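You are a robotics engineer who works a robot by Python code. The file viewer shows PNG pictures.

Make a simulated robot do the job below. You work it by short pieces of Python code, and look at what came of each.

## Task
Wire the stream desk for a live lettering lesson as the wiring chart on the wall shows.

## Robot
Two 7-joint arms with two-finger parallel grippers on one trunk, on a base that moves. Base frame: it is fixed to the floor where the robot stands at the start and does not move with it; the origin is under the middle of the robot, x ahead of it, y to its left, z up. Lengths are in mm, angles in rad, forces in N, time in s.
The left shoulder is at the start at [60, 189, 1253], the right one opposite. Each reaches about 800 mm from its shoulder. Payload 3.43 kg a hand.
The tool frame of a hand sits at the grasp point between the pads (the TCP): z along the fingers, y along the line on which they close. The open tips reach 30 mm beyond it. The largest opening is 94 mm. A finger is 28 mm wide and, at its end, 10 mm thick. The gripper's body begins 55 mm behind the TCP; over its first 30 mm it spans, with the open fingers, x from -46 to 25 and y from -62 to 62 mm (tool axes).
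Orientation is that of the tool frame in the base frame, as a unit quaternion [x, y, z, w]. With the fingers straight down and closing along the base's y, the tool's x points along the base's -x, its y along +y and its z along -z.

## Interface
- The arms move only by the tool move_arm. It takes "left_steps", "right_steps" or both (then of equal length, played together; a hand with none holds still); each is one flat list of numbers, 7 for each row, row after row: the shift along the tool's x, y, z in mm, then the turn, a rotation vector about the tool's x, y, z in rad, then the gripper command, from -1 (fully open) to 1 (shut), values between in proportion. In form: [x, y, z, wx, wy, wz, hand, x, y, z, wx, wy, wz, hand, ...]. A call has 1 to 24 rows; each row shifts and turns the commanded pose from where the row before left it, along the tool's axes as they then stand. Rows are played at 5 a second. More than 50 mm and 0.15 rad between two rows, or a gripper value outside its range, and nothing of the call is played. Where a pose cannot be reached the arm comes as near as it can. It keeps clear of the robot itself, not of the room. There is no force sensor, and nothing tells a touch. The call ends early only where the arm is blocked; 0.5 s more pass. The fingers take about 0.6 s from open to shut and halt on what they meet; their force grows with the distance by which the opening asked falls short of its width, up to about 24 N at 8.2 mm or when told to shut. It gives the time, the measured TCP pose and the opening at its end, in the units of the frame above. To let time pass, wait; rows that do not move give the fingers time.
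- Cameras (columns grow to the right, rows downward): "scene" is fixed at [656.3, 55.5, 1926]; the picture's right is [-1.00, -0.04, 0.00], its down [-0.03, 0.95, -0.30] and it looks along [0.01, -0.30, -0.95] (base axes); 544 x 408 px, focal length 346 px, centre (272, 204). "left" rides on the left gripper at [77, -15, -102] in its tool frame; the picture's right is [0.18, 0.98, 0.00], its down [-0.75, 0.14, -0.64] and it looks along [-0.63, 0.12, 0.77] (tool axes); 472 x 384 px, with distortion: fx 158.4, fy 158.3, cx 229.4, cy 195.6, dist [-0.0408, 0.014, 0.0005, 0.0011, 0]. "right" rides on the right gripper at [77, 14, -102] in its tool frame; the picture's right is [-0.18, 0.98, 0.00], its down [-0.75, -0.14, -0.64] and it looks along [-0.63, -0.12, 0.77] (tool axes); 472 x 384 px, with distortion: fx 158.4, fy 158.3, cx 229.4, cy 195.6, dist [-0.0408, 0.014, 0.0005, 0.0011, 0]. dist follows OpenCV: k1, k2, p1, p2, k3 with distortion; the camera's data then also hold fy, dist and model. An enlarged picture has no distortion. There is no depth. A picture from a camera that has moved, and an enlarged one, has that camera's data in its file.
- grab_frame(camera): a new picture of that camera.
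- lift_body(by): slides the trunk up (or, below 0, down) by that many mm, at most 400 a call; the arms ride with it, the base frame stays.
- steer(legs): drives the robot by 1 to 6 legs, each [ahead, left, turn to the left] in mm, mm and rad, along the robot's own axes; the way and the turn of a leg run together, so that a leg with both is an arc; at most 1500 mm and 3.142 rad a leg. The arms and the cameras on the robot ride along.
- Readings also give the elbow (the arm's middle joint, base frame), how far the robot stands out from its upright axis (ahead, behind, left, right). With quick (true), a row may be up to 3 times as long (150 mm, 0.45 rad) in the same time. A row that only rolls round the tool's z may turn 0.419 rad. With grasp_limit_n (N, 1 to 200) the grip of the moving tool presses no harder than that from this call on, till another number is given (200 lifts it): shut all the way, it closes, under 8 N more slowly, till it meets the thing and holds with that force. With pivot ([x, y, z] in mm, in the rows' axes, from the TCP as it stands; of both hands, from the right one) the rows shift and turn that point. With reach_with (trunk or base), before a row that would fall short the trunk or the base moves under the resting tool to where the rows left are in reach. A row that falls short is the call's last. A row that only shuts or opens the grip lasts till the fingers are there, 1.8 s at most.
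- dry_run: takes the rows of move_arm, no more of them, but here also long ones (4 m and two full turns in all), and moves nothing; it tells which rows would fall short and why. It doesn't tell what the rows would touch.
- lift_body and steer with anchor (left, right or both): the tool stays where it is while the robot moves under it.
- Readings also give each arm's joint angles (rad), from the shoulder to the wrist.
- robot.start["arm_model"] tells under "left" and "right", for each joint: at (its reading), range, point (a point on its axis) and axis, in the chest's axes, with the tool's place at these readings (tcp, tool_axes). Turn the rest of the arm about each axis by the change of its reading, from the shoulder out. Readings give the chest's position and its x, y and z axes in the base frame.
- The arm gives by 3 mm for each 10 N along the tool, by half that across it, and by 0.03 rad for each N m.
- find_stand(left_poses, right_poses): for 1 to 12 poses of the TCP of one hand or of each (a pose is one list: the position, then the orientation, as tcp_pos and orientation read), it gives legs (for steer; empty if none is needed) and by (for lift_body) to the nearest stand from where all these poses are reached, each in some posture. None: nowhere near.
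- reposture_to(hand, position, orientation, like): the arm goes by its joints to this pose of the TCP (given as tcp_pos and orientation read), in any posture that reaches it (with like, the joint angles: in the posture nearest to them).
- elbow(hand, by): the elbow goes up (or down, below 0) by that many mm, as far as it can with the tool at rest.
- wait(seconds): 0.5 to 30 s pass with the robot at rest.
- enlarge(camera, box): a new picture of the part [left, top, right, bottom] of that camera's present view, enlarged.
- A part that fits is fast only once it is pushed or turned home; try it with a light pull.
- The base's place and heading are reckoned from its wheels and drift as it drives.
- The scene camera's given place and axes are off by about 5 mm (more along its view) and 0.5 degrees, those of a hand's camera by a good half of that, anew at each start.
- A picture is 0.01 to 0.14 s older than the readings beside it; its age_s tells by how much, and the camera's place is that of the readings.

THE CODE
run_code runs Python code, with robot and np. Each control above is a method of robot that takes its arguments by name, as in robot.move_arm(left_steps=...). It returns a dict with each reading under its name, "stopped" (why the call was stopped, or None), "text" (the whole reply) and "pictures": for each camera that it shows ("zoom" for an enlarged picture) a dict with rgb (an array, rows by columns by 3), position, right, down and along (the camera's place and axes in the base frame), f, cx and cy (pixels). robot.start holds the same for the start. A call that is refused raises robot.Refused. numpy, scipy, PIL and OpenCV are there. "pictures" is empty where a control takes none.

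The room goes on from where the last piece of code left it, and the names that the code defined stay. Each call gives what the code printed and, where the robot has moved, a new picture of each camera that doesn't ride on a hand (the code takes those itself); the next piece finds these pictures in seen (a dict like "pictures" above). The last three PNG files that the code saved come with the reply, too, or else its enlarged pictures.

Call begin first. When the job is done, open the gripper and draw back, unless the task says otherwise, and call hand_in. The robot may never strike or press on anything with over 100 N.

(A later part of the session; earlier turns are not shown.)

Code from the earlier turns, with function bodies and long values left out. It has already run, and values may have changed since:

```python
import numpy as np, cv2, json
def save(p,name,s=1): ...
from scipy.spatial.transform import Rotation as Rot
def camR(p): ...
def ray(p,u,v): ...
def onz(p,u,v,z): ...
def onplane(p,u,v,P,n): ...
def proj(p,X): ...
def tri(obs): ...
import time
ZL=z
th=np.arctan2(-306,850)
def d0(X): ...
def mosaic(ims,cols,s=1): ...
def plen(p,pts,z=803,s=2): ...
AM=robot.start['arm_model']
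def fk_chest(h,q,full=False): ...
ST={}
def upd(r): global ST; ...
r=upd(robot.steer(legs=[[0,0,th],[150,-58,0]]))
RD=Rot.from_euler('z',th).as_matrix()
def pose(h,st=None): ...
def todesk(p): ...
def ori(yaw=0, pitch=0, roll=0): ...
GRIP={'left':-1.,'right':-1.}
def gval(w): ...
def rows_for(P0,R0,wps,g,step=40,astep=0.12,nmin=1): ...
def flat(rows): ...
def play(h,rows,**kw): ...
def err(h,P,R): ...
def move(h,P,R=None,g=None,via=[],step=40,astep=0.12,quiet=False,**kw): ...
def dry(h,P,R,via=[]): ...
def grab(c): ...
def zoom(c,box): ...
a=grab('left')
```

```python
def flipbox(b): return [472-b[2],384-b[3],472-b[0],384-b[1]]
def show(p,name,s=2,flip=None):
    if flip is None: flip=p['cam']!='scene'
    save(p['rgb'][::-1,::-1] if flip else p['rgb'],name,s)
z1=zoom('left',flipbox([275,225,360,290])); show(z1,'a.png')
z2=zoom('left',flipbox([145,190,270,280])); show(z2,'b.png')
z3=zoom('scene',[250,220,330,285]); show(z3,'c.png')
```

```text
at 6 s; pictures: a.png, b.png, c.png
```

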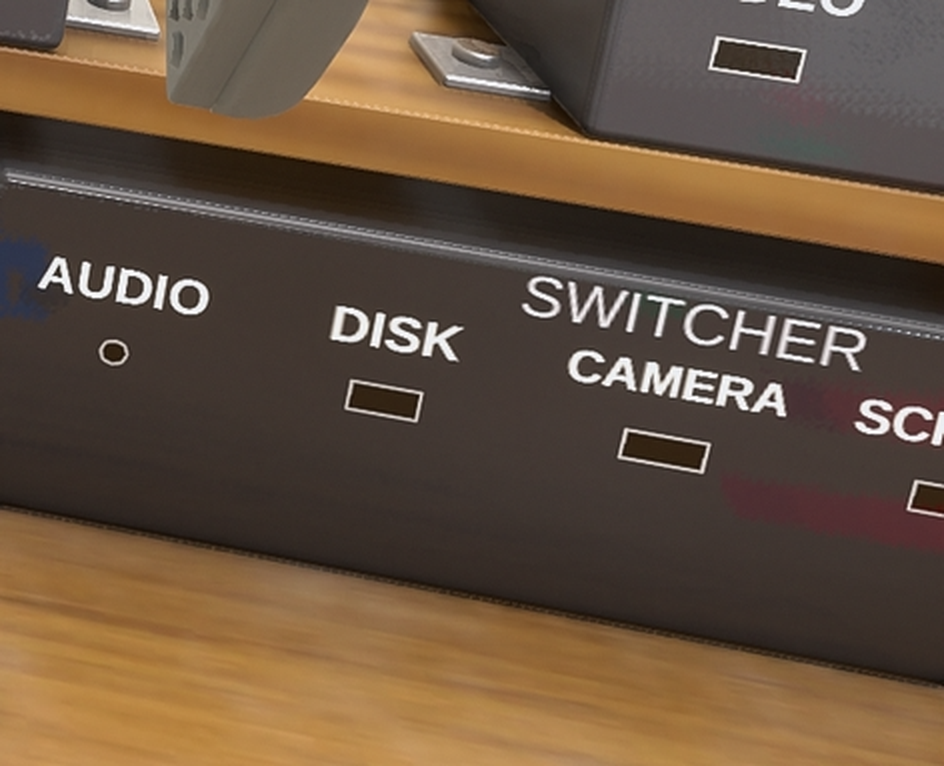

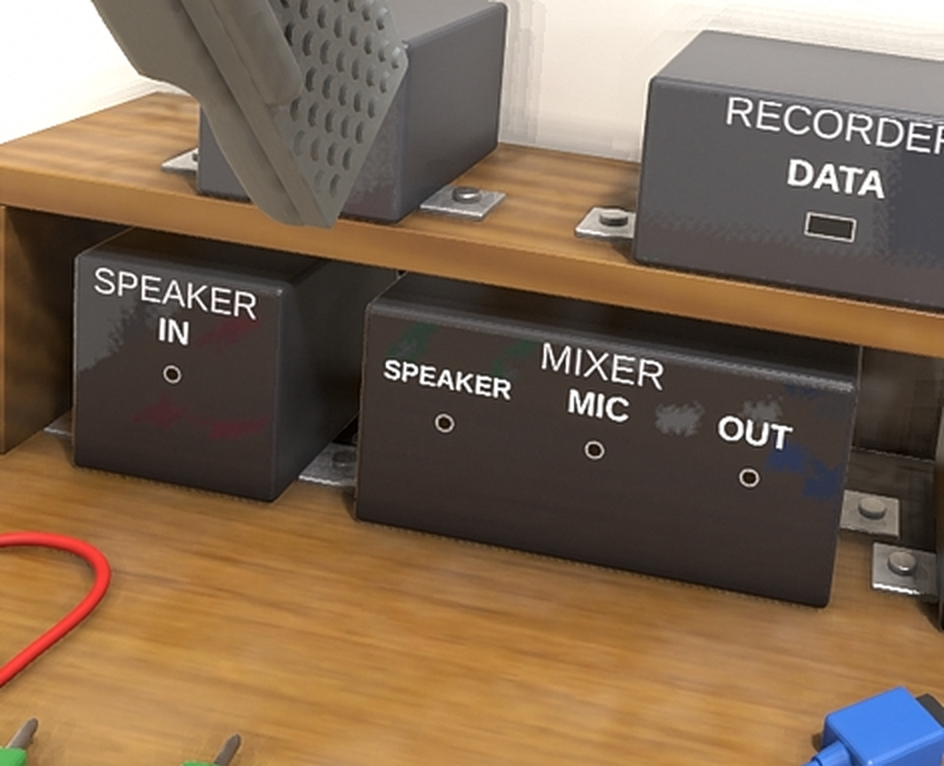

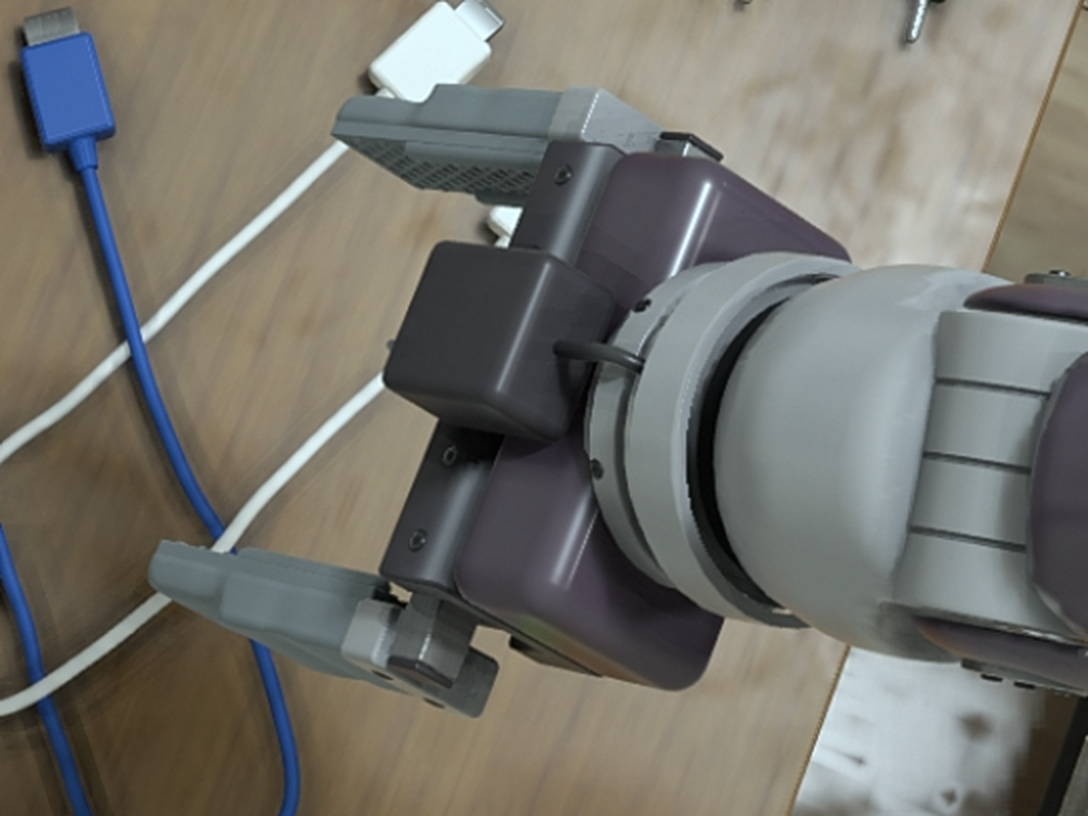

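```python
from scipy.optimize import least_squares
def chest(st=None):
    st=st or ST
    return RD.T@np.array(st['chest position'],float), RD.T@np.array(st['chest axes'],float).T
def fk(h,q,ch=None,full=False):
    C,Rc=ch or chest()
    P,R,pts,axs=fk_chest(h,q,True)
    return (C+Rc@P,Rc@R,C+pts@Rc.T,axs@Rc.T) if full else (C+Rc@P,Rc@R)
def ik(h,P,R,q0,ch=None,w=0.02,iters=60):
    lim=np.array(AM[h]['range']);q=np.array(q0,float)
    for it in range(iters):
        p,Rm,pts,axs=fk(h,q,ch,True)
        e=np.r_[(np.array(P)-p)/200,Rot.from_matrix(R@Rm.T).as_rotvec()]
        J=np.vstack([np.cross(axs,p-pts).T/200,axs.T])
        Ji=J.T@np.linalg.inv(J@J.T+1e-4*np.eye(6))
        g=np.zeros(7);m=lim.mean(1);hw=(lim[:,1]-lim[:,0])/2
        g[1:4]=-w*10*(((q-m)/hw)**3)[1:4]
        dq=Ji@e+(np.eye(7)-Ji@J)@g
        dq*=min(1,0.4/max(1e-9,np.abs(dq).max()))
        q=np.clip(q+dq,lim[:,0]+0.01,lim[:,1]-0.01)
        if np.abs(dq).max()<2e-3: break
    p,Rm=fk(h,q,ch)
    return q,np.linalg.norm(P-p),np.linalg.norm(Rot.from_matrix(R@Rm.T).as_rotvec())
QN=[0,0.6,0.5,1.3,0,0.6,0]
print(fk('left',ST['left_joint angles']),pose('left'))
print(repr(a['right']), a['right'].tolist(), ST['left_orientation'])
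for cu,cz in [(145,1250),(210,1250),(210,1100),(210,1000),(260,1100),(260,1000)]:
    ch=(np.array([cu,-58,cz]),np.eye(3));print('stance',cu,cz)
    for P,R in [([830,130,870],ori(0,30)),([830,340,870],ori(0,30)),([830,130,955],ori(0,30)),([600,130,828],ori(0,30)),([600,300,828],ori(180,30)),([600,-40,828],ori(90,30))]:
        print('  ',P,*[np.round(x,2) for x in ik('left',np.array(P),R,QN,ch)])
```

```text
(array([ 644.228,  116.074, 1017.002]), array([[-0.759, -0.008,  0.651],
       [-0.001,  1.   ,  0.011],
       [-0.651,  0.008, -0.759]])) (array([ 645.362,  115.101, 1016.8  ]), array([[-0.759, -0.01 ,  0.651],
       [-0.002,  1.   ,  0.013],
       [-0.651,  0.009, -0.759]]))
array([-0.146,  0.983, -0.113]) [-0.14631928319452941, 0.9827305568493527, -0.1126] [0.158, 0.924, -0.054, 0.343]
stance 145 1250
   [830, 130, 870] [-0.    1.46  0.2   0.74 -0.01  0.23  0.01] 0.0 0.0
   [830, 340, 870] [ 0.38  1.76 -0.23  0.71  0.39  0.44 -0.68] 14.96 0.02
   [830, 130, 955] [-0.    1.14  0.34  0.87 -0.01  0.27  0.01] 0.0 0.0
   [600, 130, 828] [-0.    0.92  0.87  1.4   0.01 -0.58 -0.  ] 0.0 0.0
   [600, 300, 828] [ 0.35  1.72 -0.08  0.69 -0.1   0.95 -2.99] 76.31 0.58
   [600, -40, 828] [-0.61  1.41  0.31  0.85 -0.53  0.95  2.57] 0.0 0.0
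stance 210 1250
   [830, 130, 870] [-0.    1.13  0.53  0.98  0.09 -0.02 -0.08] 0.0 0.0
   [830, 340, 870] [ 0.43  1.34  0.31  0.83  0.87  0.27 -1.23] 0.0 0.0
   [830, 130, 955] [-0.    0.86  0.59  1.12 -0.04  0.05  0.04] 0.0 0.0
   [600, 130, 828] [-0.01  0.91  0.91  1.6   0.01 -0.81  0.  ] 0.0 0.0
   [600, 300, 828] [ 0.37  1.43  0.16  1.09 -0.22  0.95 -2.99] 2.21 0.35
   [600, -40, 828] [-0.69  1.17  0.64  0.93 -0.55  0.83  2.72] 0.0 0.0
stance 210 1100
   [830, 130, 870] [-0.    0.7   0.56  1.22 -0.02  0.15  0.02] 0.0 0.0
   [830, 340, 870] [ 0.43  0.85  0.5   0.97  0.57  0.4  -0.91] 0.0 0.0
   [830, 130, 955] [-0.    0.6   0.36  1.38 -0.01  0.28  0.01] 0.0 0.0
   [600, 130, 828] [-0.01  0.34  0.84  2.03  0.01 -0.6  -0.  ] 0.0 0.0
   [600, 300, 828] [ 0.38  1.02  0.11  1.45 -0.19  0.95 -2.99] 22.98 0.4
   [600, -40, 828] [-0.69  0.68  0.7   1.23 -0.49  0.95  2.64] 0.0 0.0
stance 210 1000
   [830, 130, 870] [-0.    0.58  0.34  1.38 -0.01  0.32  0.01] 0.0 0.0
   [830, 340, 870] [ 0.43  0.7   0.38  1.07  0.41  0.54 -0.73] 0.0 0.0
   [830, 130, 955] [-0.    0.48  0.26  1.34 -0.    0.53  0.01] 0.0 0.0
   [600, 130, 828] [-0.01  0.08  0.59  2.26  0.01 -0.31 -0.01] 0.0 0.0
   [600, 300, 828] [ 0.4   0.82  0.03  1.52 -0.13  0.95 -2.99] 66.45 0.57
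   [600, -40, 828] [-0.69  0.66  0.2   1.64 -0.46  0.95  2.58] 18.93 0.09
stance 260 1100
   [830, 130, 870] [-0.    0.52  0.7   1.39 -0.13  0.02  0.13] 0.0 0.0
   [830, 340, 870] [ 0.47  0.63  0.71  1.09  0.79  0.33 -1.18] 0.0 0.0
   [830, 130, 955] [-0.    0.5   0.32  1.66 -0.02  0.14  0.02] 0.0 0.0
   [600, 130, 828] [-0.01  0.28  0.92  2.16  0.01 -0.75  0.  ] 0.0 0.0
   [600, 300, 828] [ 0.41  0.89  0.21  1.64 -0.26  0.91 -2.99] 0.01 0.35
   [600, -40, 828] [-0.77  0.6   0.71  1.42 -0.49  0.86  2.75] 0.0 0.0
stance 260 1000
   [830, 130, 870] [-0.    0.47  0.3   1.67 -0.01  0.18  0.02] 0.0 0.0
   [830, 340, 870] [ 0.47  0.58  0.34  1.38  0.58  0.43 -0.95] 0.0 0.0
   [830, 130, 955] [-0.    0.36  0.2   1.64 -0.01  0.41  0.01] 0.0 0.0
   [600, 130, 828] [-0.01 -0.03  0.63  2.43  0.01 -0.41 -0.  ] 0.0 0.0
   [600, 300, 828] [ 0.43  0.69  0.09  1.74 -0.2   0.95 -2.99] 32.85 0.47
   [600, -40, 828] [-0.77  0.54  0.3   1.76 -0.45  0.95  2.67] 6.35 0.03
at 6 s; pictures: none, as the robot has not moved
```

```python
def repost(h,P,R,like=None):
    kw={} if like is None else dict(like=[float(x) for x in like])
    r=upd(robot.reposture_to(hand=h,position=[float(x) for x in RD@np.array(P,float)],orientation=[float(x) for x in Rot.from_matrix(RD@R).as_quat()],**kw))
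    print(h,'err',*err(h,P,R),'q',ST[h+'_joint angles']); return r
P=np.array([620,200,1150.]);R=ori(0,10)
q=ik('left',P,R,QN)[0];print(q)
repost('left',P,R,q)
move('right',[560,-345,1180],ori(0,0))
upd(robot.steer(legs=[[50,0,0]]))
upd(robot.lift_body(by=-150))
print(ST['text']); print(chest(),pose('left'),pose('right'))
```

```text
[ 0.187  0.34   0.222  1.776  0.053  0.633 -0.225]
left err [-1.629 -0.511 -0.5  ] [-0.111  0.001 -0.033] q [0.185, 0.26, 0.421, 1.665, 0.051, 0.627, -0.22]
right err [0.594 1.713 2.2  ] [0.    0.    0.237] q [0.267, 0.244, 0.208, 1.836, 0.0, 0.853, -0.267]
t: 15.7
left_tcp_pos: [698.0, -40.7, 999.7]
left_orientation: [0.172, 0.981, -0.014, 0.083]
left_grip_width: 94.0
left_joint angles: [0.187, 0.248, 0.419, 1.663, 0.049, 0.642, -0.218]
left_elbow: [447.1, 10.5, 1363.7]
right_tcp_pos: [454.7, -532.4, 1028.7]
right_orientation: [0.174, 0.985, 0.0, -0.001]
right_grip_width: 94.1
right_joint angles: [0.265, 0.246, 0.211, 1.836, 0.0, 0.848, -0.267]
right_elbow: [268.8, -401.7, 1386.3]
trunk travel left (down, up): [-676.0, 314.0]
robot x, y, heading: [163.7, -123.0, -0.351]
stands out: [509.0, 253.0, 323.0, 347.0]
chest position: [165.6, -123.1, 1106.4]
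chest axes: [[0.9392, -0.3433, -0.0014], [0.3433, 0.9392, 0.0001], [0.0013, -0.0005, 1.0]]
(array([ 197.507,  -59.731, 1106.4  ]), array([[ 1.   ,  0.005,  0.001],
       [-0.005,  1.   , -0.   ],
       [-0.001,  0.   ,  1.   ]])) (array([670.525, 198.132, 999.7  ]), array([[-0.986,  0.001,  0.168],
       [ 0.002,  1.   ,  0.001],
       [-0.168,  0.001, -0.986]])) (array([ 608.156, -346.913, 1028.7  ]), array([[-1.   ,  0.004, -0.002],
       [ 0.004,  1.   , -0.   ],
       [ 0.002, -0.   , -1.   ]]))
at 16 s; pictures: scene
```

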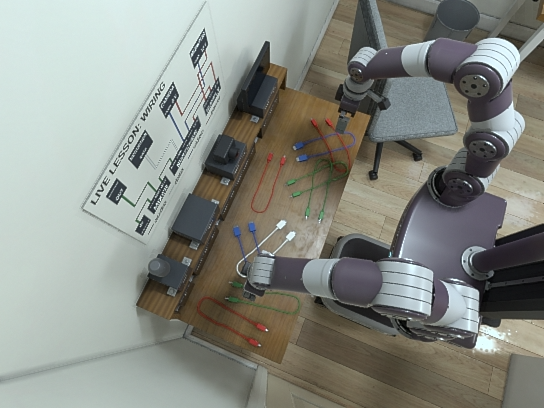

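```python
def fp(p,x,y,s=2):
    H,W=p['rgb'].shape[:2]; return (p,W-x/s,H-y/s)
print(tri([fp(z1,664,451),(todesk(ZL),632/2,476/2)]),tri([fp(z1,757,60),(todesk(ZL),555/2,567/2)]))
for n,o in dict(swAud=fp(z1,114,352),swDisk=fp(z1,384,401),swCam=fp(z1,664,451),camV=fp(z1,757,60),spkIn=fp(z2,172,374),mixSpk=fp(z2,444,423),mixMic=fp(z2,594,450),mixOut=fp(z2,749,478),recD=fp(z2,829,227)).items():
    print(n,onplane(*o,[860,0,0],[1,0,0]))
move('left',[760,250,960],ori(0,30))
move('right',[760,-330,960],ori(0,30))
a=grab('left');b=grab('right')
show(a,'a.png',2.2);show(b,'b.png',2.2)
```

```text
(array([858.682, -81.302, 845.879]), [np.float64(0.12269722904245374), np.float64(0.12269722904237473)]) (array([860.183, -81.771, 930.02 ]), [np.float64(0.10203301357171052), np.float64(0.10203301357179988)])
swAud [860.     27.633 844.542]
swDisk [860.    -27.251 844.799]
swCam [860.    -81.914 845.232]
camV [860.    -81.767 930.006]
spkIn [860.    319.495 842.466]
mixSpk [860.    223.58  843.064]
mixMic [860.    173.186 843.386]
mixOut [860.    122.855 843.673]
recD [860.    108.36  929.088]
left err [-0.342 -0.66   1.5  ] [-0.111 -0.142 -0.163] q [0.3, 0.389, 0.579, 1.436, 0.565, 0.271, -0.805]
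right err [0.151 0.458 0.4  ] [-0.141 -0.147 -0.054] q [0.199, 0.438, 0.429, 1.595, 0.56, 0.194, -0.728]
at 18 s; pictures: scene, a.png, b.png
```

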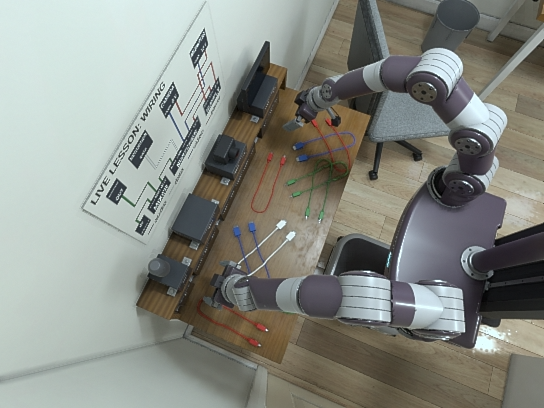

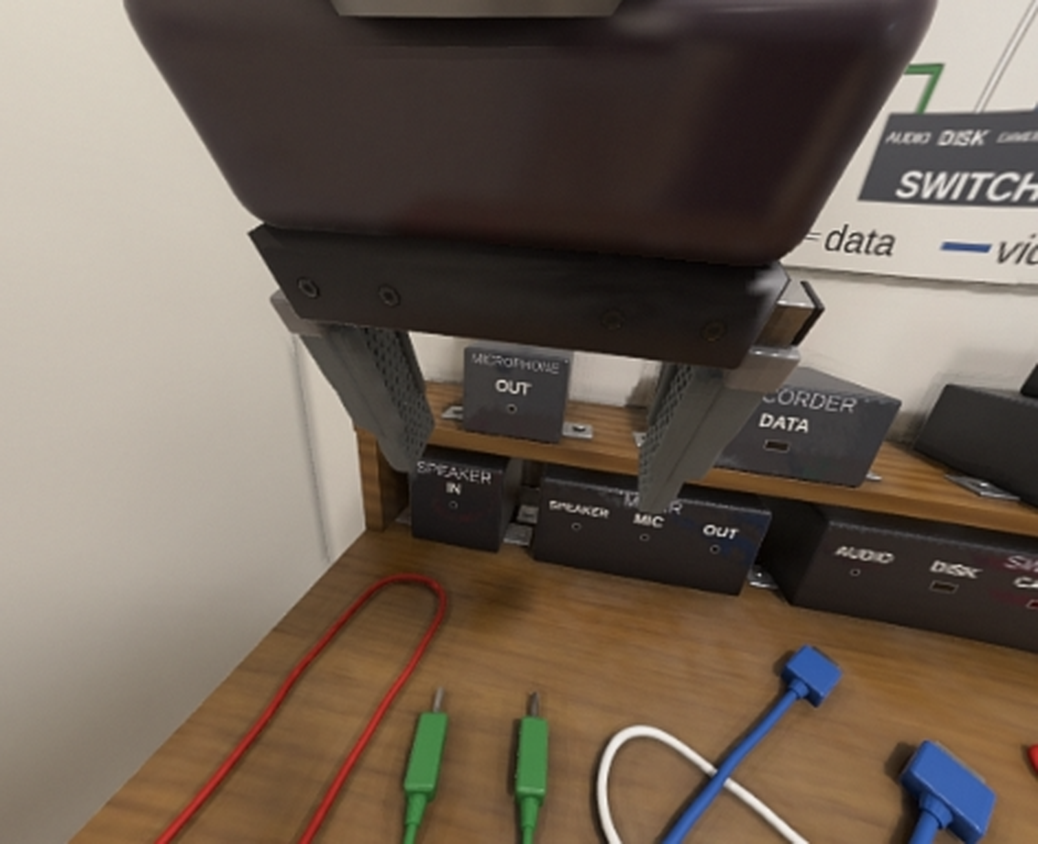

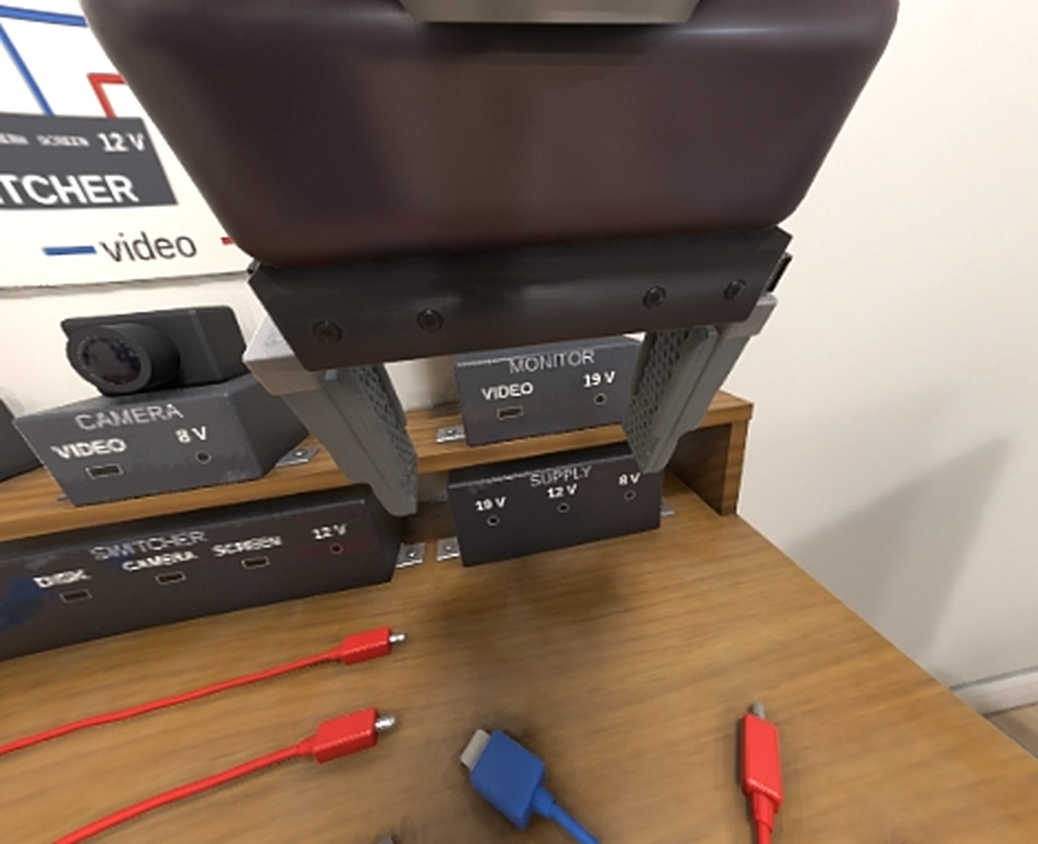

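```python
SOCK=dict(spkIn=[860,319.5,843],mixSpk=[860,223.6,843],mixMic=[860,173.2,843.4],mixOut=[860,122.9,843.7],swAud=[860,27.6,844.5],swDisk=[860,-27.3,844.8],swCam=[860,-81.9,845.2],swScr=[860,-137,845],sw12=[860,-192,845.5],sup19=[860,-305.5,846],sup12=[860,-360.5,846],sup8=[860,-415,846],
 micOut=list(onplane(*fp(a,512,409,2.2),[860,0,0],[1,0,0])),recD=[860,108.4,929],camV=[860,-81.8,930],cam8=[860,-136,930],monV=[860,-329,931],mon19=[860,-384,931])
SOCK={k:np.array(v,float) for k,v in SOCK.items()}
KIND={k:'aud' for k in('spkIn','mixSpk','mixMic','mixOut','swAud','micOut')};KIND.update(swDisk='usb',recD='usb',swCam='vid',swScr='vid',camV='vid',monV='vid');KIND.update({k:'pow' for k in('sw12','sup19','sup12','sup8','cam8','mon19')})
def zoomat(p,X,k=6):
    c=p['cam'];u,v=proj(p,X)[0];H,W=p['rgb'].shape[:2]
    w,h=W/k/2,H/k/2
    u=np.clip(u,w,W-w);v=np.clip(v,h,H-h)
    return zoom(c,[u-w,v-h,u+w,v+h])
def rect(p,C,ax,ay,hw,hh,res):
    xs=(np.arange(int(round(2*hw/res)))+.5)*res-hw;ys=(np.arange(int(round(2*hh/res)))+.5)*res-hh
    G=np.array(C,float)+xs[None,:,None]*np.array(ax,float)+ys[:,None,None]*np.array(ay,float)
    uv=proj(p,G.reshape(-1,3)).reshape(len(ys),len(xs),2).astype(np.float32)-0.5
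    return cv2.remap(p['rgb'],uv[...,0],uv[...,1],cv2.INTER_CUBIC)
t0=time.time();ims=[]
for p,ks in((a,['micOut','mixSpk','recD','swDisk']),(b,['sup19','sup8','monV','swScr'])):
    for k in ks:
        z=zoomat(p,SOCK[k]);ims.append(rect(z,SOCK[k],[0,-1,0],[0,0,-1],15,15,0.1))
print(time.time()-t0,SOCK['micOut'],{k:v for k,v in z.items() if k!='rgb'},z['rgb'].shape)
save(mosaic(ims,4),'a.png')
```

```text
4.046627759933472 [860.    279.293 927.598] {'position': array([ 639.886, -317.847, 1006.7  ]), 'right': array([0.161, 0.983, 0.093]), 'down': array([ 0.332, -0.143,  0.932]), 'along': array([ 0.929, -0.119, -0.35 ]), 'f': 911.1, 'cx': -516.4, 'cy': 584.4, 'age_s': 0.048, 'cam': 'right', 'tool': (array([ 759.849, -330.458,  959.6  ]), array([[-0.867, -0.001,  0.498],
       [ 0.   ,  1.   ,  0.003],
       [-0.498,  0.002, -0.867]]))} (383, 472, 3)
at 18 s; pictures: a.png
```

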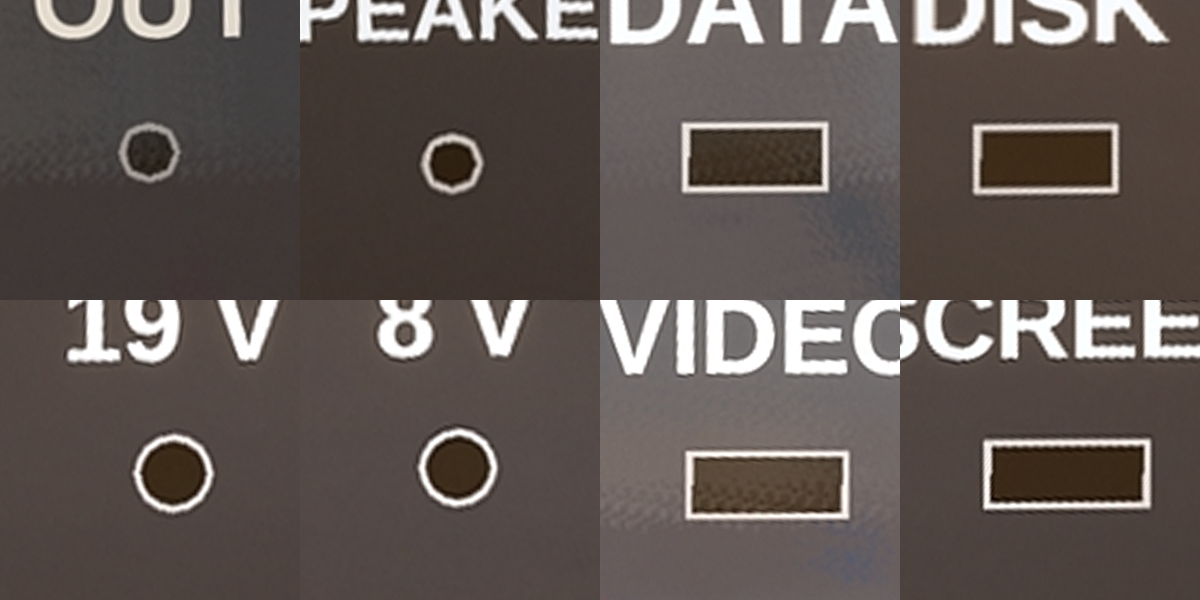

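```python
RIM=dict(aud=(2.7,),pow=(3.7,),usb=(7.0,3.2),vid=(7.95,3.2))
def rim_t(kind,res=0.1):
    r=RIM[kind];hw=r[0]+1.5;hh=r[-1]+1.5
    xs=(np.arange(int(round(2*hw/res)))+.5)*res;xs-=xs.mean();ys=(np.arange(int(round(2*hh/res)))+.5)*res;ys-=ys.mean()
    X,Y=np.meshgrid(xs,ys)
    d=np.hypot(X,Y)-r[0] if len(r)==1 else np.maximum(abs(X)-r[0],abs(Y)-r[1])
    return np.exp(-d**2/2/0.3**2).astype(np.float32)
TPL={k:rim_t(k) for k in RIM}
def subpix(M):
    j,i=np.unravel_index(M.argmax(),M.shape);di=dj=0
    if 0<i<M.shape[1]-1: di=(M[j,i-1]-M[j,i+1])/2/(M[j,i-1]-2*M[j,i]+M[j,i+1])
    if 0<j<M.shape[0]-1: dj=(M[j-1,i]-M[j+1,i])/2/(M[j-1,i]-2*M[j,i]+M[j+1,i])
    return i+di,j+dj,M[j,i]
def find_sock(z,k,rng=6,C=None):
    C=SOCK[k] if C is None else C;T=TPL[KIND[k]];hw=T.shape[1]*.05+rng;hh=T.shape[0]*.05+rng
    im=rect(z,C,[0,-1,0],[0,0,-1],hw,hh,0.1).min(2).astype(np.float32)
    i,j,s=subpix(cv2.matchTemplate(im,T,cv2.TM_CCOEFF_NORMED))
    X=C+np.array([0,-1,0])*((i+T.shape[1]/2)*.1-hw)+np.array([0,0,-1])*((j+T.shape[0]/2)*.1-hh)
    return X,proj(z,X)[0],s
def hidden(p,X):
    # hidden by the camera's own gripper? (coarse)
    P,R=p['tool'];o=R.T@(p['position']-P);x=R.T@(X-P);w=ST[p['cam']+'_grip_width']/2
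    s=o+(x-o)*np.linspace(0,1,400)[:,None]
    body=(s[:,2]<-52)&(s[:,0]<28)&(abs(s[:,1])<66)
    fin=(s[:,2]<33)&(s[:,2]>-56)&(abs(s[:,0])<17)&(abs(s[:,1])>w-3)&(abs(s[:,1])<w+20)
    return body.any() or fin.any()
def see_socks(c,keys=None,rng=6,maxd=380,nmax=8,p=None,smin=0.7):
    p=p or grab(c);out=[];cand=[]
    for k in (keys or SOCK):
        X=SOCK[k];d=X-p['position']
        if d@p['along']<0.5*np.linalg.norm(d) or np.linalg.norm(d)>maxd or d[0]<0.4*np.linalg.norm(d):continue
        u,v=proj(p,X)[0]
        if not(25<u<447 and 20<v<364) or hidden(p,X):continue
        cand.append((np.linalg.norm(d),k))
    for _,k in sorted(cand)[:nmax]:
        z=zoomat(p,SOCK[k]);X,uv,s=find_sock(z,k,rng)
        if s>smin: out.append(dict(k=k,X=X,uv=uv,s=s,p={kk:vv for kk,vv in z.items() if kk!='rgb'}))
    return out
HULL=np.array([[x,y,z] for x,y,z in [(0,57,30),(0,-57,30),(14,57,15),(14,-57,15),(-14,57,15),(-14,-57,15),(25,62,-55),(25,-62,-55),(-25,62,-55),(-25,-62,-55),(-46,18,-55),(-46,-18,-55),(-50,18,-90),(-50,-18,-90),(40,55,-110),(-40,55,-110),(40,-55,-110),(-40,-55,-110),(100,35,-95),(100,-35,-95),(100,35,-135),(100,-35,-135),(50,0,-205),(-50,0,-205),(0,50,-205),(0,-50,-205)]],float)
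def check(h,wps,q=None,start=None,ch=None,verbose=True):
    q=np.array(ST[h+'_joint angles'] if q is None else q,float);P0,R0=start or pose(h);Q=[];E=[];H=[]
    for P1,R1 in wps:
        P1=np.array(P1,float);rv=Rot.from_matrix(R0.T@R1).as_rotvec();n=int(max(1,np.linalg.norm(P1-P0)/15,np.linalg.norm(rv)/0.05))
        for i in range(1,n+1):
            P=P0+(P1-P0)*i/n;R=R0@Rot.from_rotvec(rv*i/n).as_matrix()
            q,e,ea=ik(h,P,R,q,ch,iters=12);Q.append(q);E.append(e+200*ea);H.append(P+HULL@R.T)
        P0,R0=P1,R1
    Q=np.array(Q);H=np.concatenate(H)
    if verbose: print(h,'maxerr %.1f min|j6| %.2f j6max %.2f max|j5| %.2f max|j7| %.2f zmin %.0f umax %.0f vmax %.0f'%(max(E),abs(Q[:,5]).min(),Q[:,5].max(),abs(Q[:,4]).max(),abs(Q[:,6]).max(),H[:,2].min(),H[:,0].max(),H[:,1].max()),'qend',np.round(q,2))
    return max(E),q
OBS=[]
for c in('left','right'):
    o=see_socks(c);OBS.append(o)
    for x in o: print(c,x['k'],x['X']-SOCK[x['k']],round(float(x['s']),2))
CALL=[([790,290,900],ori(-5,25)),([790,250,900],ori(35,25)),([780,200,900],ori(-40,30)),([790,230,960],ori(-30,15,20)),([780,30,900],ori(30,30)),([790,-40,900],ori(0,20)),([780,-60,950],ori(20,40)),([780,60,950],ori(45,20,-10))]
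CALR=[([790,-390,900],ori(5,25)),([790,-360,900],ori(-35,15)),([780,-300,900],ori(40,30)),([790,-330,960],ori(30,15,-20)),([780,-150,900],ori(-30,15)),([790,-80,900],ori(0,20)),([780,-40,950],ori(-20,40)),([780,60,950],ori(-10,30,10))]
for h,C in(('left',CALL),('right',CALR)):
    q=None;s=None
    for w in C:
        e,q=check(h,[w],q,s);s=(np.array(w[0],float),w[1])
```

```text
left micOut [ 0.     0.052 -0.258] 0.88
left recD [ 0.    -0.546 -0.734] 0.9
left mixSpk [ 0.    -0.233 -1.381] 0.93
left mixMic [ 0.    -0.207 -1.312] 0.93
left spkIn [ 0.     0.299 -2.178] 0.94
left mixOut [ 0.    -0.171 -1.164] 0.93
left swAud [ 0.     0.112 -1.113] 0.92
left swDisk [ 0.     0.391 -0.899] 0.95
right monV [ 0.    -1.731 -3.512] 0.88
right sup19 [ 0.    -2.357 -2.348] 0.84
right sup12 [ 0.    -1.394 -2.047] 0.81
right sup8 [ 0.    -0.811 -1.792] 0.8
right cam8 [ 0.    -1.92  -2.902] 0.82
right sw12 [ 0.    -1.771 -2.524] 0.86
right swScr [ 0.    -1.715 -2.415] 0.94
left maxerr 0.0 min|j6| 0.28 j6max 0.39 max|j5| 0.59 max|j7| 0.88 zmin 873 umax 814 vmax 356 qend [ 0.37  0.76  0.36  1.27  0.5   0.39 -0.88]
left maxerr 0.0 min|j6| 0.26 j6max 0.37 max|j5| 0.54 max|j7| 0.93 zmin 873 umax 838 vmax 350 qend [ 0.16  0.72  0.39  1.31 -0.54  0.37  0.93]
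left maxerr 0.0 min|j6| 0.17 j6max 0.58 max|j5| 0.89 max|j7| 1.70 zmin 872 umax 836 vmax 326 qend [ 0.3   0.7   0.47  1.27  0.86  0.58 -1.7 ]
left maxerr 0.0 min|j6| 0.60 j6max 0.80 max|j5| 0.74 max|j7| 1.61 zmin 882 umax 845 vmax 345 qend [ 0.26  0.73  0.27  1.16  0.26  0.8  -1.29]
left maxerr 0.0 min|j6| 0.28 j6max 0.76 max|j5| 0.90 max|j7| 1.62 zmin 874 umax 843 vmax 335 qend [-0.33  0.68  0.47  1.3  -0.9   0.5   1.62]
left maxerr 0.0 min|j6| 0.44 j6max 0.49 max|j5| 0.86 max|j7| 1.55 zmin 872 umax 824 vmax 83 qend [-0.35  0.81  0.3   1.23 -0.26  0.49  0.56]
left maxerr 0.0 min|j6| 0.44 j6max 0.58 max|j5| 1.12 max|j7| 1.80 zmin 877 umax 819 vmax 19 qend [-0.53  0.61  0.49  1.27 -1.12  0.58  1.8 ]
left maxerr 0.0 min|j6| 0.59 j6max 0.75 max|j5| 1.08 max|j7| 1.78 zmin 918 umax 837 vmax 108 qend [-0.24  0.71  0.27  1.27 -0.45  0.75  1.51]
right maxerr 0.0 min|j6| 0.22 j6max 0.36 max|j5| 0.58 max|j7| 0.85 zmin 873 umax 814 vmax -281 qend [ 0.32  0.77  0.31  1.34  0.5   0.36 -0.85]
right maxerr 0.0 min|j6| 0.35 j6max 0.60 max|j5| 0.43 max|j7| 0.73 zmin 871 umax 837 vmax -256 qend [ 0.16  0.82  0.3   1.19 -0.2   0.6   0.6 ]
right maxerr 0.0 min|j6| 0.36 j6max 0.57 max|j5| 0.87 max|j7| 1.68 zmin 870 umax 835 vmax -244 qend [ 0.25  0.67  0.52  1.25  0.87  0.56 -1.68]
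right maxerr 0.0 min|j6| 0.58 j6max 0.79 max|j5| 0.75 max|j7| 1.58 zmin 882 umax 845 vmax -250 qend [ 0.21  0.73  0.27  1.18  0.25  0.79 -1.25]
right maxerr 0.0 min|j6| 0.54 j6max 0.76 max|j5| 0.30 max|j7| 1.18 zmin 871 umax 843 vmax -54 qend [-0.26  0.79  0.35  1.18 -0.3   0.66  1.  ]
right maxerr 0.0 min|j6| 0.50 j6max 0.64 max|j5| 0.30 max|j7| 0.96 zmin 871 umax 822 vmax -18 qend [-0.35  0.8   0.35  1.18 -0.25  0.5   0.55]
right maxerr 0.0 min|j6| 0.46 j6max 0.62 max|j5| 1.06 max|j7| 1.75 zmin 877 umax 819 vmax 52 qend [-0.57  0.64  0.5   1.19 -1.06  0.62  1.75]
right maxerr 0.0 min|j6| 0.63 j6max 0.74 max|j5| 0.98 max|j7| 1.69 zmin 919 umax 818 vmax 137 qend [-0.66  0.91  0.25  0.95 -0.58  0.74  1.38]
at 18 s; pictures: 062_zoom.png, 063_zoom.png, 064_zoom.png
```

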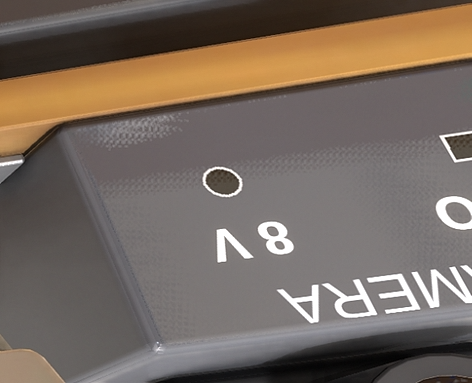

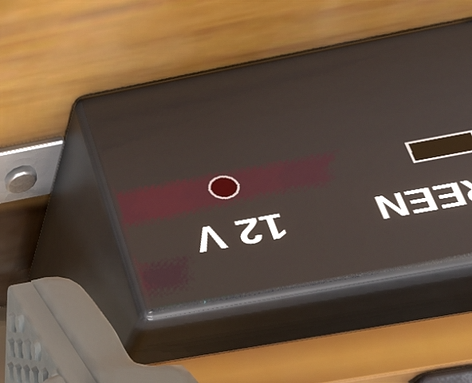

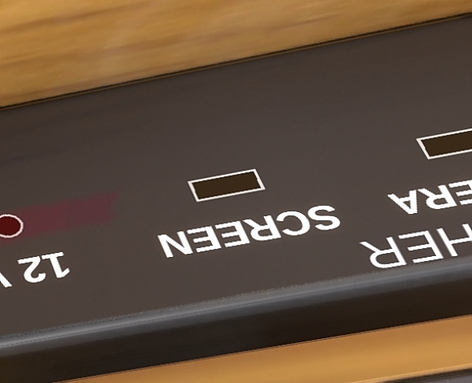

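```python
def tiny(): save(np.zeros((8,8,3),np.uint8),'t.png')
t0=time.time()
for h,C in(('left',CALL),('right',CALR)):
    for P,R in C:
        P=np.array(P,float)-[15,0,0]
        r=move(h,P,R,step=30,astep=0.1)
        if 'out of reach' in r['text'] or r['stopped']: print(r['text']); break
        o=see_socks(h,nmax=7);OBS.append(o);print('   ',[(x['k'],round(float(x['s']),2)) for x in o])
    if h=='left': move(h,[720,280,980],ori(0,20))
print(time.time()-t0);tiny()
```

```text
left err [ 1.003 -0.968 -3.1  ] [-0.01  0.08  0.28] q [0.38, 0.625, 0.548, 1.227, 0.524, 0.393, -0.922]
    [('spkIn', 0.92), ('mixOut', 0.91), ('swAud', 0.9)]
left err [-1.484  1.075  0.7  ] [ 0.168 -0.367 -0.113] q [0.161, 0.611, 0.55, 1.271, -0.543, 0.367, 0.932]
    [('mixMic', 0.9), ('mixOut', 0.9), ('spkIn', 0.94)]
left err [ 0.461 -0.624  2.1  ] [-0.007  0.225  0.195] q [0.316, 0.478, 0.873, 1.028, 0.817, 0.623, -1.656]
    [('spkIn', 0.9), ('mixMic', 0.9), ('mixOut', 0.91), ('swAud', 0.91)]
left err [ 0.311  0.002 -1.3  ] [-0.246 -0.187  0.065] q [0.267, 0.539, 0.602, 0.998, 0.244, 0.833, -1.286]
    [('spkIn', 0.91), ('mixSpk', 0.92), ('mixMic', 0.92), ('mixOut', 0.92), ('swAud', 0.91)]
left err [ 0.416  1.326 -1.7  ] [ 0.402  0.337 -0.114] q [-0.34, 0.386, 1.068, 0.866, -0.75, 0.593, 1.463]
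    [('camV', 0.9), ('swCam', 0.94), ('swAud', 0.92), ('mixOut', 0.94), ('mixMic', 0.94)]
left err [0.036 0.605 0.2  ] [-0.369 -0.183  0.361] q [-0.358, 0.578, 0.759, 0.937, -0.237, 0.555, 0.538]
    [('swCam', 0.94), ('swDisk', 0.95), ('swAud', 0.92), ('sw12', 0.84), ('mixMic', 0.93), ('mixSpk', 0.94)]
left err [-0.495  0.062  1.1  ] [ 0.165 -0.226 -0.014] q [-0.539, 0.333, 1.089, 0.81, -0.944, 0.661, 1.592]
    [('swScr', 0.94), ('swCam', 0.94), ('sw12', 0.86), ('swDisk', 0.95), ('swAud', 0.93), ('mixMic', 0.94)]
left err [ 0.623 -2.61  -0.7  ] [ 0.071  0.354 -0.253] q [-0.244, 0.398, 0.899, 0.852, -0.405, 0.843, 1.463]
    [('recD', 0.85), ('swDisk', 0.93), ('swAud', 0.93), ('mixOut', 0.95), ('mixMic', 0.82)]
left err [ 2.005  1.753 -0.7  ] [ 0.134 -0.21   0.221] q [0.37, 0.157, 0.909, 1.148, 0.218, 0.611, -0.525]
right err [-1.266 -2.426  1.7  ] [-0.051  0.149  0.142] q [0.323, 0.674, 0.433, 1.34, 0.553, 0.333, -0.906]
    [('sup12', 0.81), ('sup8', 0.79), ('sw12', 0.88), ('swScr', 0.92)]
right err [-2.086  0.921 -2.1  ] [-0.146 -0.323 -0.161] q [0.168, 0.801, 0.243, 1.316, -0.204, 0.557, 0.595]
    [('sup12', 0.72), ('sup8', 0.71)]
right err [0.593 0.015 3.7  ] [ 0.084  0.199 -0.018] q [0.262, 0.553, 0.679, 1.215, 0.892, 0.557, -1.709]
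    [('sup12', 0.81), ('sup8', 0.79), ('sw12', 0.89), ('swScr', 0.94)]
right err [ 0.695  0.462 -1.8  ] [-0.109 -0.077  0.008] q [0.22, 0.604, 0.408, 1.182, 0.258, 0.766, -1.267]
    [('sup8', 0.83), ('sup12', 0.86), ('sup19', 0.89), ('sw12', 0.92), ('swScr', 0.9)]
right err [-1.951 -3.523  0.8  ] [ 0.171 -0.269  0.37 ] q [-0.274, 0.693, 0.476, 1.157, -0.307, 0.656, 1.025]
    [('swScr', 0.85), ('swDisk', 0.9), ('sw12', 0.77)]
right err [ 1.658  2.745 -0.8  ] [-0.049  0.217 -0.5  ] q [-0.36, 0.677, 0.483, 1.199, -0.265, 0.463, 0.565]
    [('swCam', 0.93), ('swDisk', 0.94), ('swScr', 0.92), ('recD', 0.89), ('mixOut', 0.91), ('sup19', 0.78), ('mixMic', 0.92)]
right err [ 0.311 -0.479  1.6  ] [-0.198 -0.08   0.058] q [-0.586, 0.482, 0.785, 1.031, -1.019, 0.646, 1.714]
    [('recD', 0.89), ('camV', 0.88), ('swAud', 0.87), ('swDisk', 0.92), ('cam8', 0.77), ('swCam', 0.9), ('mixOut', 0.89)]
right err [ 0.465 -1.286 -1.6  ] [ 0.217  0.241 -0.141] q [-0.681, 0.766, 0.489, 0.848, -0.581, 0.764, 1.393]
    [('mixOut', 0.89), ('mixMic', 0.89), ('swAud', 0.88), ('mixSpk', 0.9), ('swDisk', 0.92)]
65.31439018249512
at 56 s; pictures: scene, t.png
```

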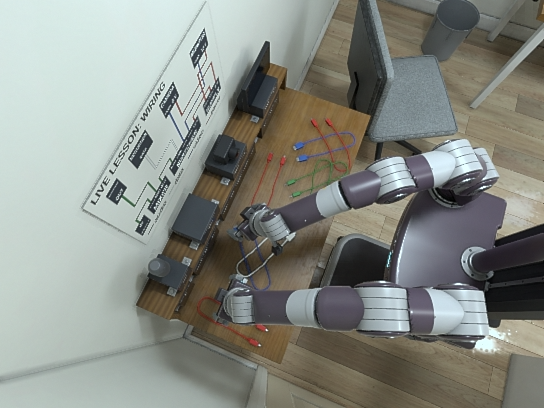

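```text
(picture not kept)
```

```python
KEYS=list(SOCK)
def orth(R):
    u,s,vt=np.linalg.svd(R);return u@vt
def camcorr(p,c):
    q=dict(p);R=orth(camR(p));q['position']=p['position']+R@c[:3];R=R@Rot.from_rotvec(c[3:]).as_matrix()
    q['right'],q['down'],q['along']=R.T;return q
OB=[o for o in OBS if o]
def unpack(x):
    return {'left':x[:6]*[1,1,1,.01,.01,.01],'right':x[6:12]*[1,1,1,.01,.01,.01]},x[12:12+54].reshape(18,3),x[66:].reshape(-1,6)*[1,1,1,.01,.01,.01]
S00=np.array([SOCK[k] for k in KEYS])
def res(x,sp=0.3,sr=0.001,verbose=False):
    cc,S,D=unpack(x);r=[]
    for o,d in zip(OB,D):
        rr=[]
        for ob in o:
            p=camcorr(ob['p'],cc[ob['p']['cam']]+d);X=S[KEYS.index(ob['k'])]
            e=(proj(p,X)[0]-ob['uv'])/p['f']*((X-p['position'])@p['along']);rr+=list(e)
        r+=list(np.array(rr)/0.05)
        if verbose: print(o[0]['p']['cam'],'rms %.3f'%np.sqrt(np.mean(np.square(rr))),'d',d[:3],d[3:]*1000)
    r+=list((D[:,:3]/sp).ravel())+list((D[:,3:]/sr).ravel())+list(((S-S00)/10).ravel())+list(x[:12]/[3,3,3,.6,.6,.6,3,3,3,.6,.6,.6])
    return np.array(r)
x0=np.r_[np.zeros(12),S00.ravel(),np.zeros(6*len(OB))]
sol=least_squares(res,x0);res(sol.x,verbose=True)
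cc,S,D=unpack(sol.x);print(cc)
cov=np.linalg.inv(sol.jac.T@sol.jac);print(np.sqrt(np.diag(cov))[:12])
for k,s in zip(KEYS,S):print(k,s,sum(ob['k']==k for o in OB for ob in o))
```

```text
left rms 0.018 d [-0.092  0.329  1.013] [-1.393  0.209  0.484]
right rms 0.022 d [ 0.728 -0.024  0.528] [-0.306  2.233  0.329]
left rms 0.016 d [-0.019  0.37  -0.224] [-0.843 -0.44  -0.305]
left rms 0.017 d [ 0.389 -0.025 -0.706] [ 0.656  0.75  -0.385]
left rms 0.015 d [ 0.083 -0.577 -0.546] [ 1.484 -0.117 -0.345]
left rms 0.019 d [-0.148  0.038  0.152] [ 0.506 -0.422  0.972]
left rms 0.016 d [-0.187 -0.244 -0.461] [ 0.178 -0.528  0.82 ]
left rms 0.016 d [0.212 0.088 0.44 ] [-0.165 -0.339  0.077]
left rms 0.015 d [-0.044 -0.337 -0.152] [ 0.849 -0.434  0.558]
left rms 0.029 d [-0.213  0.327  0.472] [-1.264  1.323 -1.8  ]
right rms 0.029 d [0.198 0.098 0.2  ] [-0.224  0.169  2.161]
right rms 0.028 d [-0.2    0.017  0.081] [ 0.417 -0.705  0.693]
right rms 0.014 d [ 0.113  0.387 -0.782] [-0.129  0.324 -1.444]
right rms 0.023 d [-0.155 -0.123 -0.249] [ 0.631 -0.587 -0.204]
right rms 0.027 d [-0.322 -0.099 -0.966] [-0.034 -0.11  -0.696]
right rms 0.020 d [-0.225 -0.434  0.953] [ 0.236 -2.094  0.326]
right rms 0.021 d [-0.54   0.255  0.313] [-0.407 -0.313 -0.303]
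right rms 0.019 d [ 0.387 -0.09  -0.102] [-0.239  0.961 -0.861]
{'left': array([-1.956, -3.083, -1.111,  0.   ,  0.   ,  0.003]), 'right': array([-1.764, -1.363, -2.49 , -0.002, -0.004,  0.   ])}
[0.246 0.523 0.356 0.075 0.077 0.073 0.27  0.517 0.362 0.087 0.078 0.074]
spkIn [856.098 316.394 841.51 ] 5
mixSpk [856.805 221.488 841.42 ] 4
mixMic [857.205 171.549 841.365] 10
mixOut [857.542 121.609 841.375] 10
swAud [858.215  26.668 841.319] 10
swDisk [858.641 -28.274 841.3  ] 8
swCam [859.291 -83.231 841.197] 5
swScr [ 860.229 -138.426  840.797] 7
sw12 [ 860.658 -193.591  840.726] 7
sup19 [ 861.349 -308.959  840.856] 3
sup12 [ 862.086 -364.026  840.536] 5
sup8 [ 862.451 -419.162  840.507] 5
micOut [859.579 277.049 925.237] 1
recD [857.627 106.504 926.308] 4
camV [858.986 -83.239 926.195] 2
cam8 [ 860.106 -137.495  926.002] 2
monV [ 858.383 -331.954  926.984] 1
mon19 [ 860. -384.  931.] 0
at 56 s; pictures: none, as the robot has not moved
```

```python
LOW=[k for k in KEYS if SOCK[k][2]<900]
def unpack2(x):
    cc={'left':x[:6]*[1,1,1,.01,.01,.01],'right':x[6:12]*[1,1,1,.01,.01,.01]}
    u0,ps,zl,zu=x[12:16];v=x[16:34]
    S=np.array([[u0-ps*.01*vv,vv,zl if k in LOW else zu] for k,vv in zip(KEYS,v)])
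    return cc,S,x[34:].reshape(-1,6)*[1,1,1,.01,.01,.01]
unpack=unpack2
x0=np.r_[sol.x[:12],858.6,.87,841,926,S[:,1],sol.x[66:]]
sol2=least_squares(lambda x:res(x,0.5,0.001),x0);res(sol2.x,verbose=True)
CC,S,D=unpack2(sol2.x);print(CC,sol2.x[12:16]);print(dict(zip(KEYS,np.round(S[:,1],2))))
# new desk frame: fronts at u=860
psi=sol2.x[13]*.01;Rp=Rot.from_euler('z',psi).as_matrix();RD0=RD.copy();RD=RD0@Rp;OD=np.array([860-sol2.x[12],0,0.])
SOCK={k:np.r_[860,(Rp.T@s)[1],s[2]] for k,s in zip(KEYS,S)}
def pose(h,st=None):
    st=st or ST
    return RD.T@np.array(st[h+'_tcp_pos'],float)+OD, RD.T@Rot.from_quat(st[h+'_orientation']).as_matrix()
def chest(st=None):
    st=st or ST
    return RD.T@np.array(st['chest position'],float)+OD, RD.T@np.array(st['chest axes'],float).T
CC['scene']=np.zeros(6)
def todesk(p):
    q=dict(p)
    for k in('position','right','down','along'): q[k]=RD.T@np.array(p[k],float)
    q['position']=q['position']+OD
    return q
def fin_(p,c):
    p=camcorr(todesk(p),CC[c]);p['cam']=c
    if c!='scene': p['tool']=pose(c)
    return p
def grab(c): return fin_(robot.grab_frame(camera=c)['pictures'][c],c)
def zoom(c,box): return fin_(robot.enlarge(camera=c,box=[float(b) for b in box])['pictures']['zoom'],c)
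# mean camera mount in the tool frame
MNT={}
for h in('left','right'):
    ts=[];Rs=[]
    for o in OB:
        p=o[0]['p']
        if p['cam']==h:
            q=camcorr(p,CC[h]);P,R=p['tool'];ts.append(R.T@(q['position']-P));Rs.append(R.T@camR(q))
    MNT[h]=(np.mean(ts,0),orth(np.mean(Rs,0)));print(h,MNT[h][0],np.std(ts,0))
def toolof(p):
    t,Rm=MNT[p['cam']];R=camR(p)@Rm.T;return p['position']-R@t,R
CMD={}
def sync(h=None):
    for k in([h] if h else['left','right']): CMD[k]=pose(k)
sync()
def move(h,P,R=None,g=None,via=[],step=35,astep=0.11,quiet=False,**kw):
    P0,R0=CMD[h]
    if R is None:R=R0
    if g is not None: GRIP[h]=g
    rows=rows_for(P0,R0,list(via)+[(P,R)],GRIP[h],step,astep)
    for i in range(0,len(rows),24):
        r=upd(robot.move_arm(**{h+'_steps':flat(rows[i:i+24])},**kw))
        if r['stopped'] or 'out of reach' in r['text']:
            print(r['text']);sync(h);raise RuntimeError('move fell short')
    CMD[h]=(np.array(P,float),R)
    if not quiet: print(h,'err',*[np.round(e,1) for e in err(h,P,R)],'q',np.round(ST[h+'_joint angles'],2),'w',ST[h+'_grip_width'])
    return r
def repost(h,P,R,like=None):
    kw={} if like is None else dict(like=[float(x) for x in like])
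    r=upd(robot.reposture_to(hand=h,position=[float(x) for x in RD@(np.array(P,float)-OD)],orientation=[float(x) for x in Rot.from_matrix(RD@R).as_quat()],**kw))
    sync(h);print(h,'err',*err(h,P,R),'q',ST[h+'_joint angles']); return r
w=[([720,40,980],ori(20,25)),([700,130,980],ori(80,30))]
check('right',w)
move('right',*w[1],via=w[:1])
move('left',[720,280,980],ori(0,20),g=gval(20))
b=grab('right');P,R=pose('left')
z=zoomat(b,P+R@[0,-10,0],3);show(z,'a.png');show(b,'b.png')
im=rect(z,P+R@[0,-20,0],-R[:,0],R[:,2],40,40,0.1)
for i in range(0,800,100): im[i,::4]=[255,255,0];im[::4,i]=[255,255,0]
save(im,'c.png')
```

```text
left rms 0.019 d [0.047 0.505 1.135] [-0.527  0.244  0.524]
right rms 0.027 d [1.047 0.06  0.471] [-0.306  1.766  0.124]
left rms 0.014 d [ 0.095  0.368 -0.254] [-0.28  -0.162 -0.415]
left rms 0.009 d [ 0.576 -0.145 -0.656] [ 0.664  0.691 -0.633]
left rms 0.013 d [ 0.11  -0.77  -0.487] [ 0.701  0.077 -0.189]
left rms 0.022 d [-0.091  0.013  0.115] [ 0.401 -0.245  0.767]
left rms 0.020 d [-0.287 -0.298 -0.566] [-0.103 -0.706  0.844]
left rms 0.015 d [0.154 0.248 0.374] [-0.094 -1.098  0.098]
left rms 0.025 d [-0.333 -0.443 -0.059] [ 0.04  -0.224  0.673]
left rms 0.030 d [-0.331  0.441  0.362] [-0.79   1.443 -1.619]
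right rms 0.026 d [0.406 0.293 0.115] [-0.209  0.126  2.031]
right rms 0.021 d [-0.233  0.079 -0.04 ] [ 0.239 -0.391  0.534]
right rms 0.012 d [ 0.26   0.603 -0.769] [ 0.358  0.215 -1.581]
right rms 0.033 d [-0.136 -0.172 -0.277] [ 0.611 -0.462 -0.371]
right rms 0.033 d [-0.491 -0.12  -0.953] [-0.112 -0.484 -0.206]
right rms 0.022 d [-0.707 -0.645  1.056] [-0.069 -1.412  0.594]
right rms 0.026 d [-0.678  0.157  0.389] [-0.425 -0.251 -0.064]
right rms 0.020 d [ 0.485 -0.278 -0.066] [-0.148  0.773 -1.088]
{'left': array([-2.149, -2.904, -1.322,  0.   ,  0.001,  0.002]), 'right': array([-1.706, -0.868, -2.627, -0.002, -0.004, -0.001])} [858.744   0.848 841.478 926.52 ]
{'spkIn': np.float64(316.55), 'mixSpk': np.float64(221.54), 'mixMic': np.float64(171.57), 'mixOut': np.float64(121.6), 'swAud': np.float64(26.55), 'swDisk': np.float64(-28.46), 'swCam': np.float64(-83.5), 'swScr': np.float64(-138.58), 'sw12': np.float64(-193.64), 'sup19': np.float64(-308.81), 'sup12': np.float64(-363.86), 'sup8': np.float64(-418.91), 'micOut': np.float64(276.56), 'recD': np.float64(106.56), 'camV': np.float64(-83.54), 'cam8': np.float64(-137.45), 'monV': np.float64(-331.9), 'mon19': np.float64(-383.98)}
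left [  80.109  -17.271 -100.921] [0.676 0.711 0.946]
right [  81.172   13.069 -101.921] [1.064 1.05  0.921]
right maxerr 0.0 min|j6| 0.42 j6max 0.72 max|j5| 0.59 max|j7| 1.35 zmin 923 umax 797 vmax 159 qend [-0.59  0.75  0.3   1.09  0.59  0.72 -1.21]
right err [-0.4  1.4  0.2] [ 0.2 -0.1  0.4] q [-0.59  0.67  0.48  0.95  0.56  0.75 -1.17] w 94.1
left err [-1.  -0.8  0.9] [-0.2  0.2 -0.2] q [ 0.39  0.16  0.91  1.15  0.22  0.6  -0.53] w 19.5
at 61 s; pictures: scene, a.png, b.png, c.png
```

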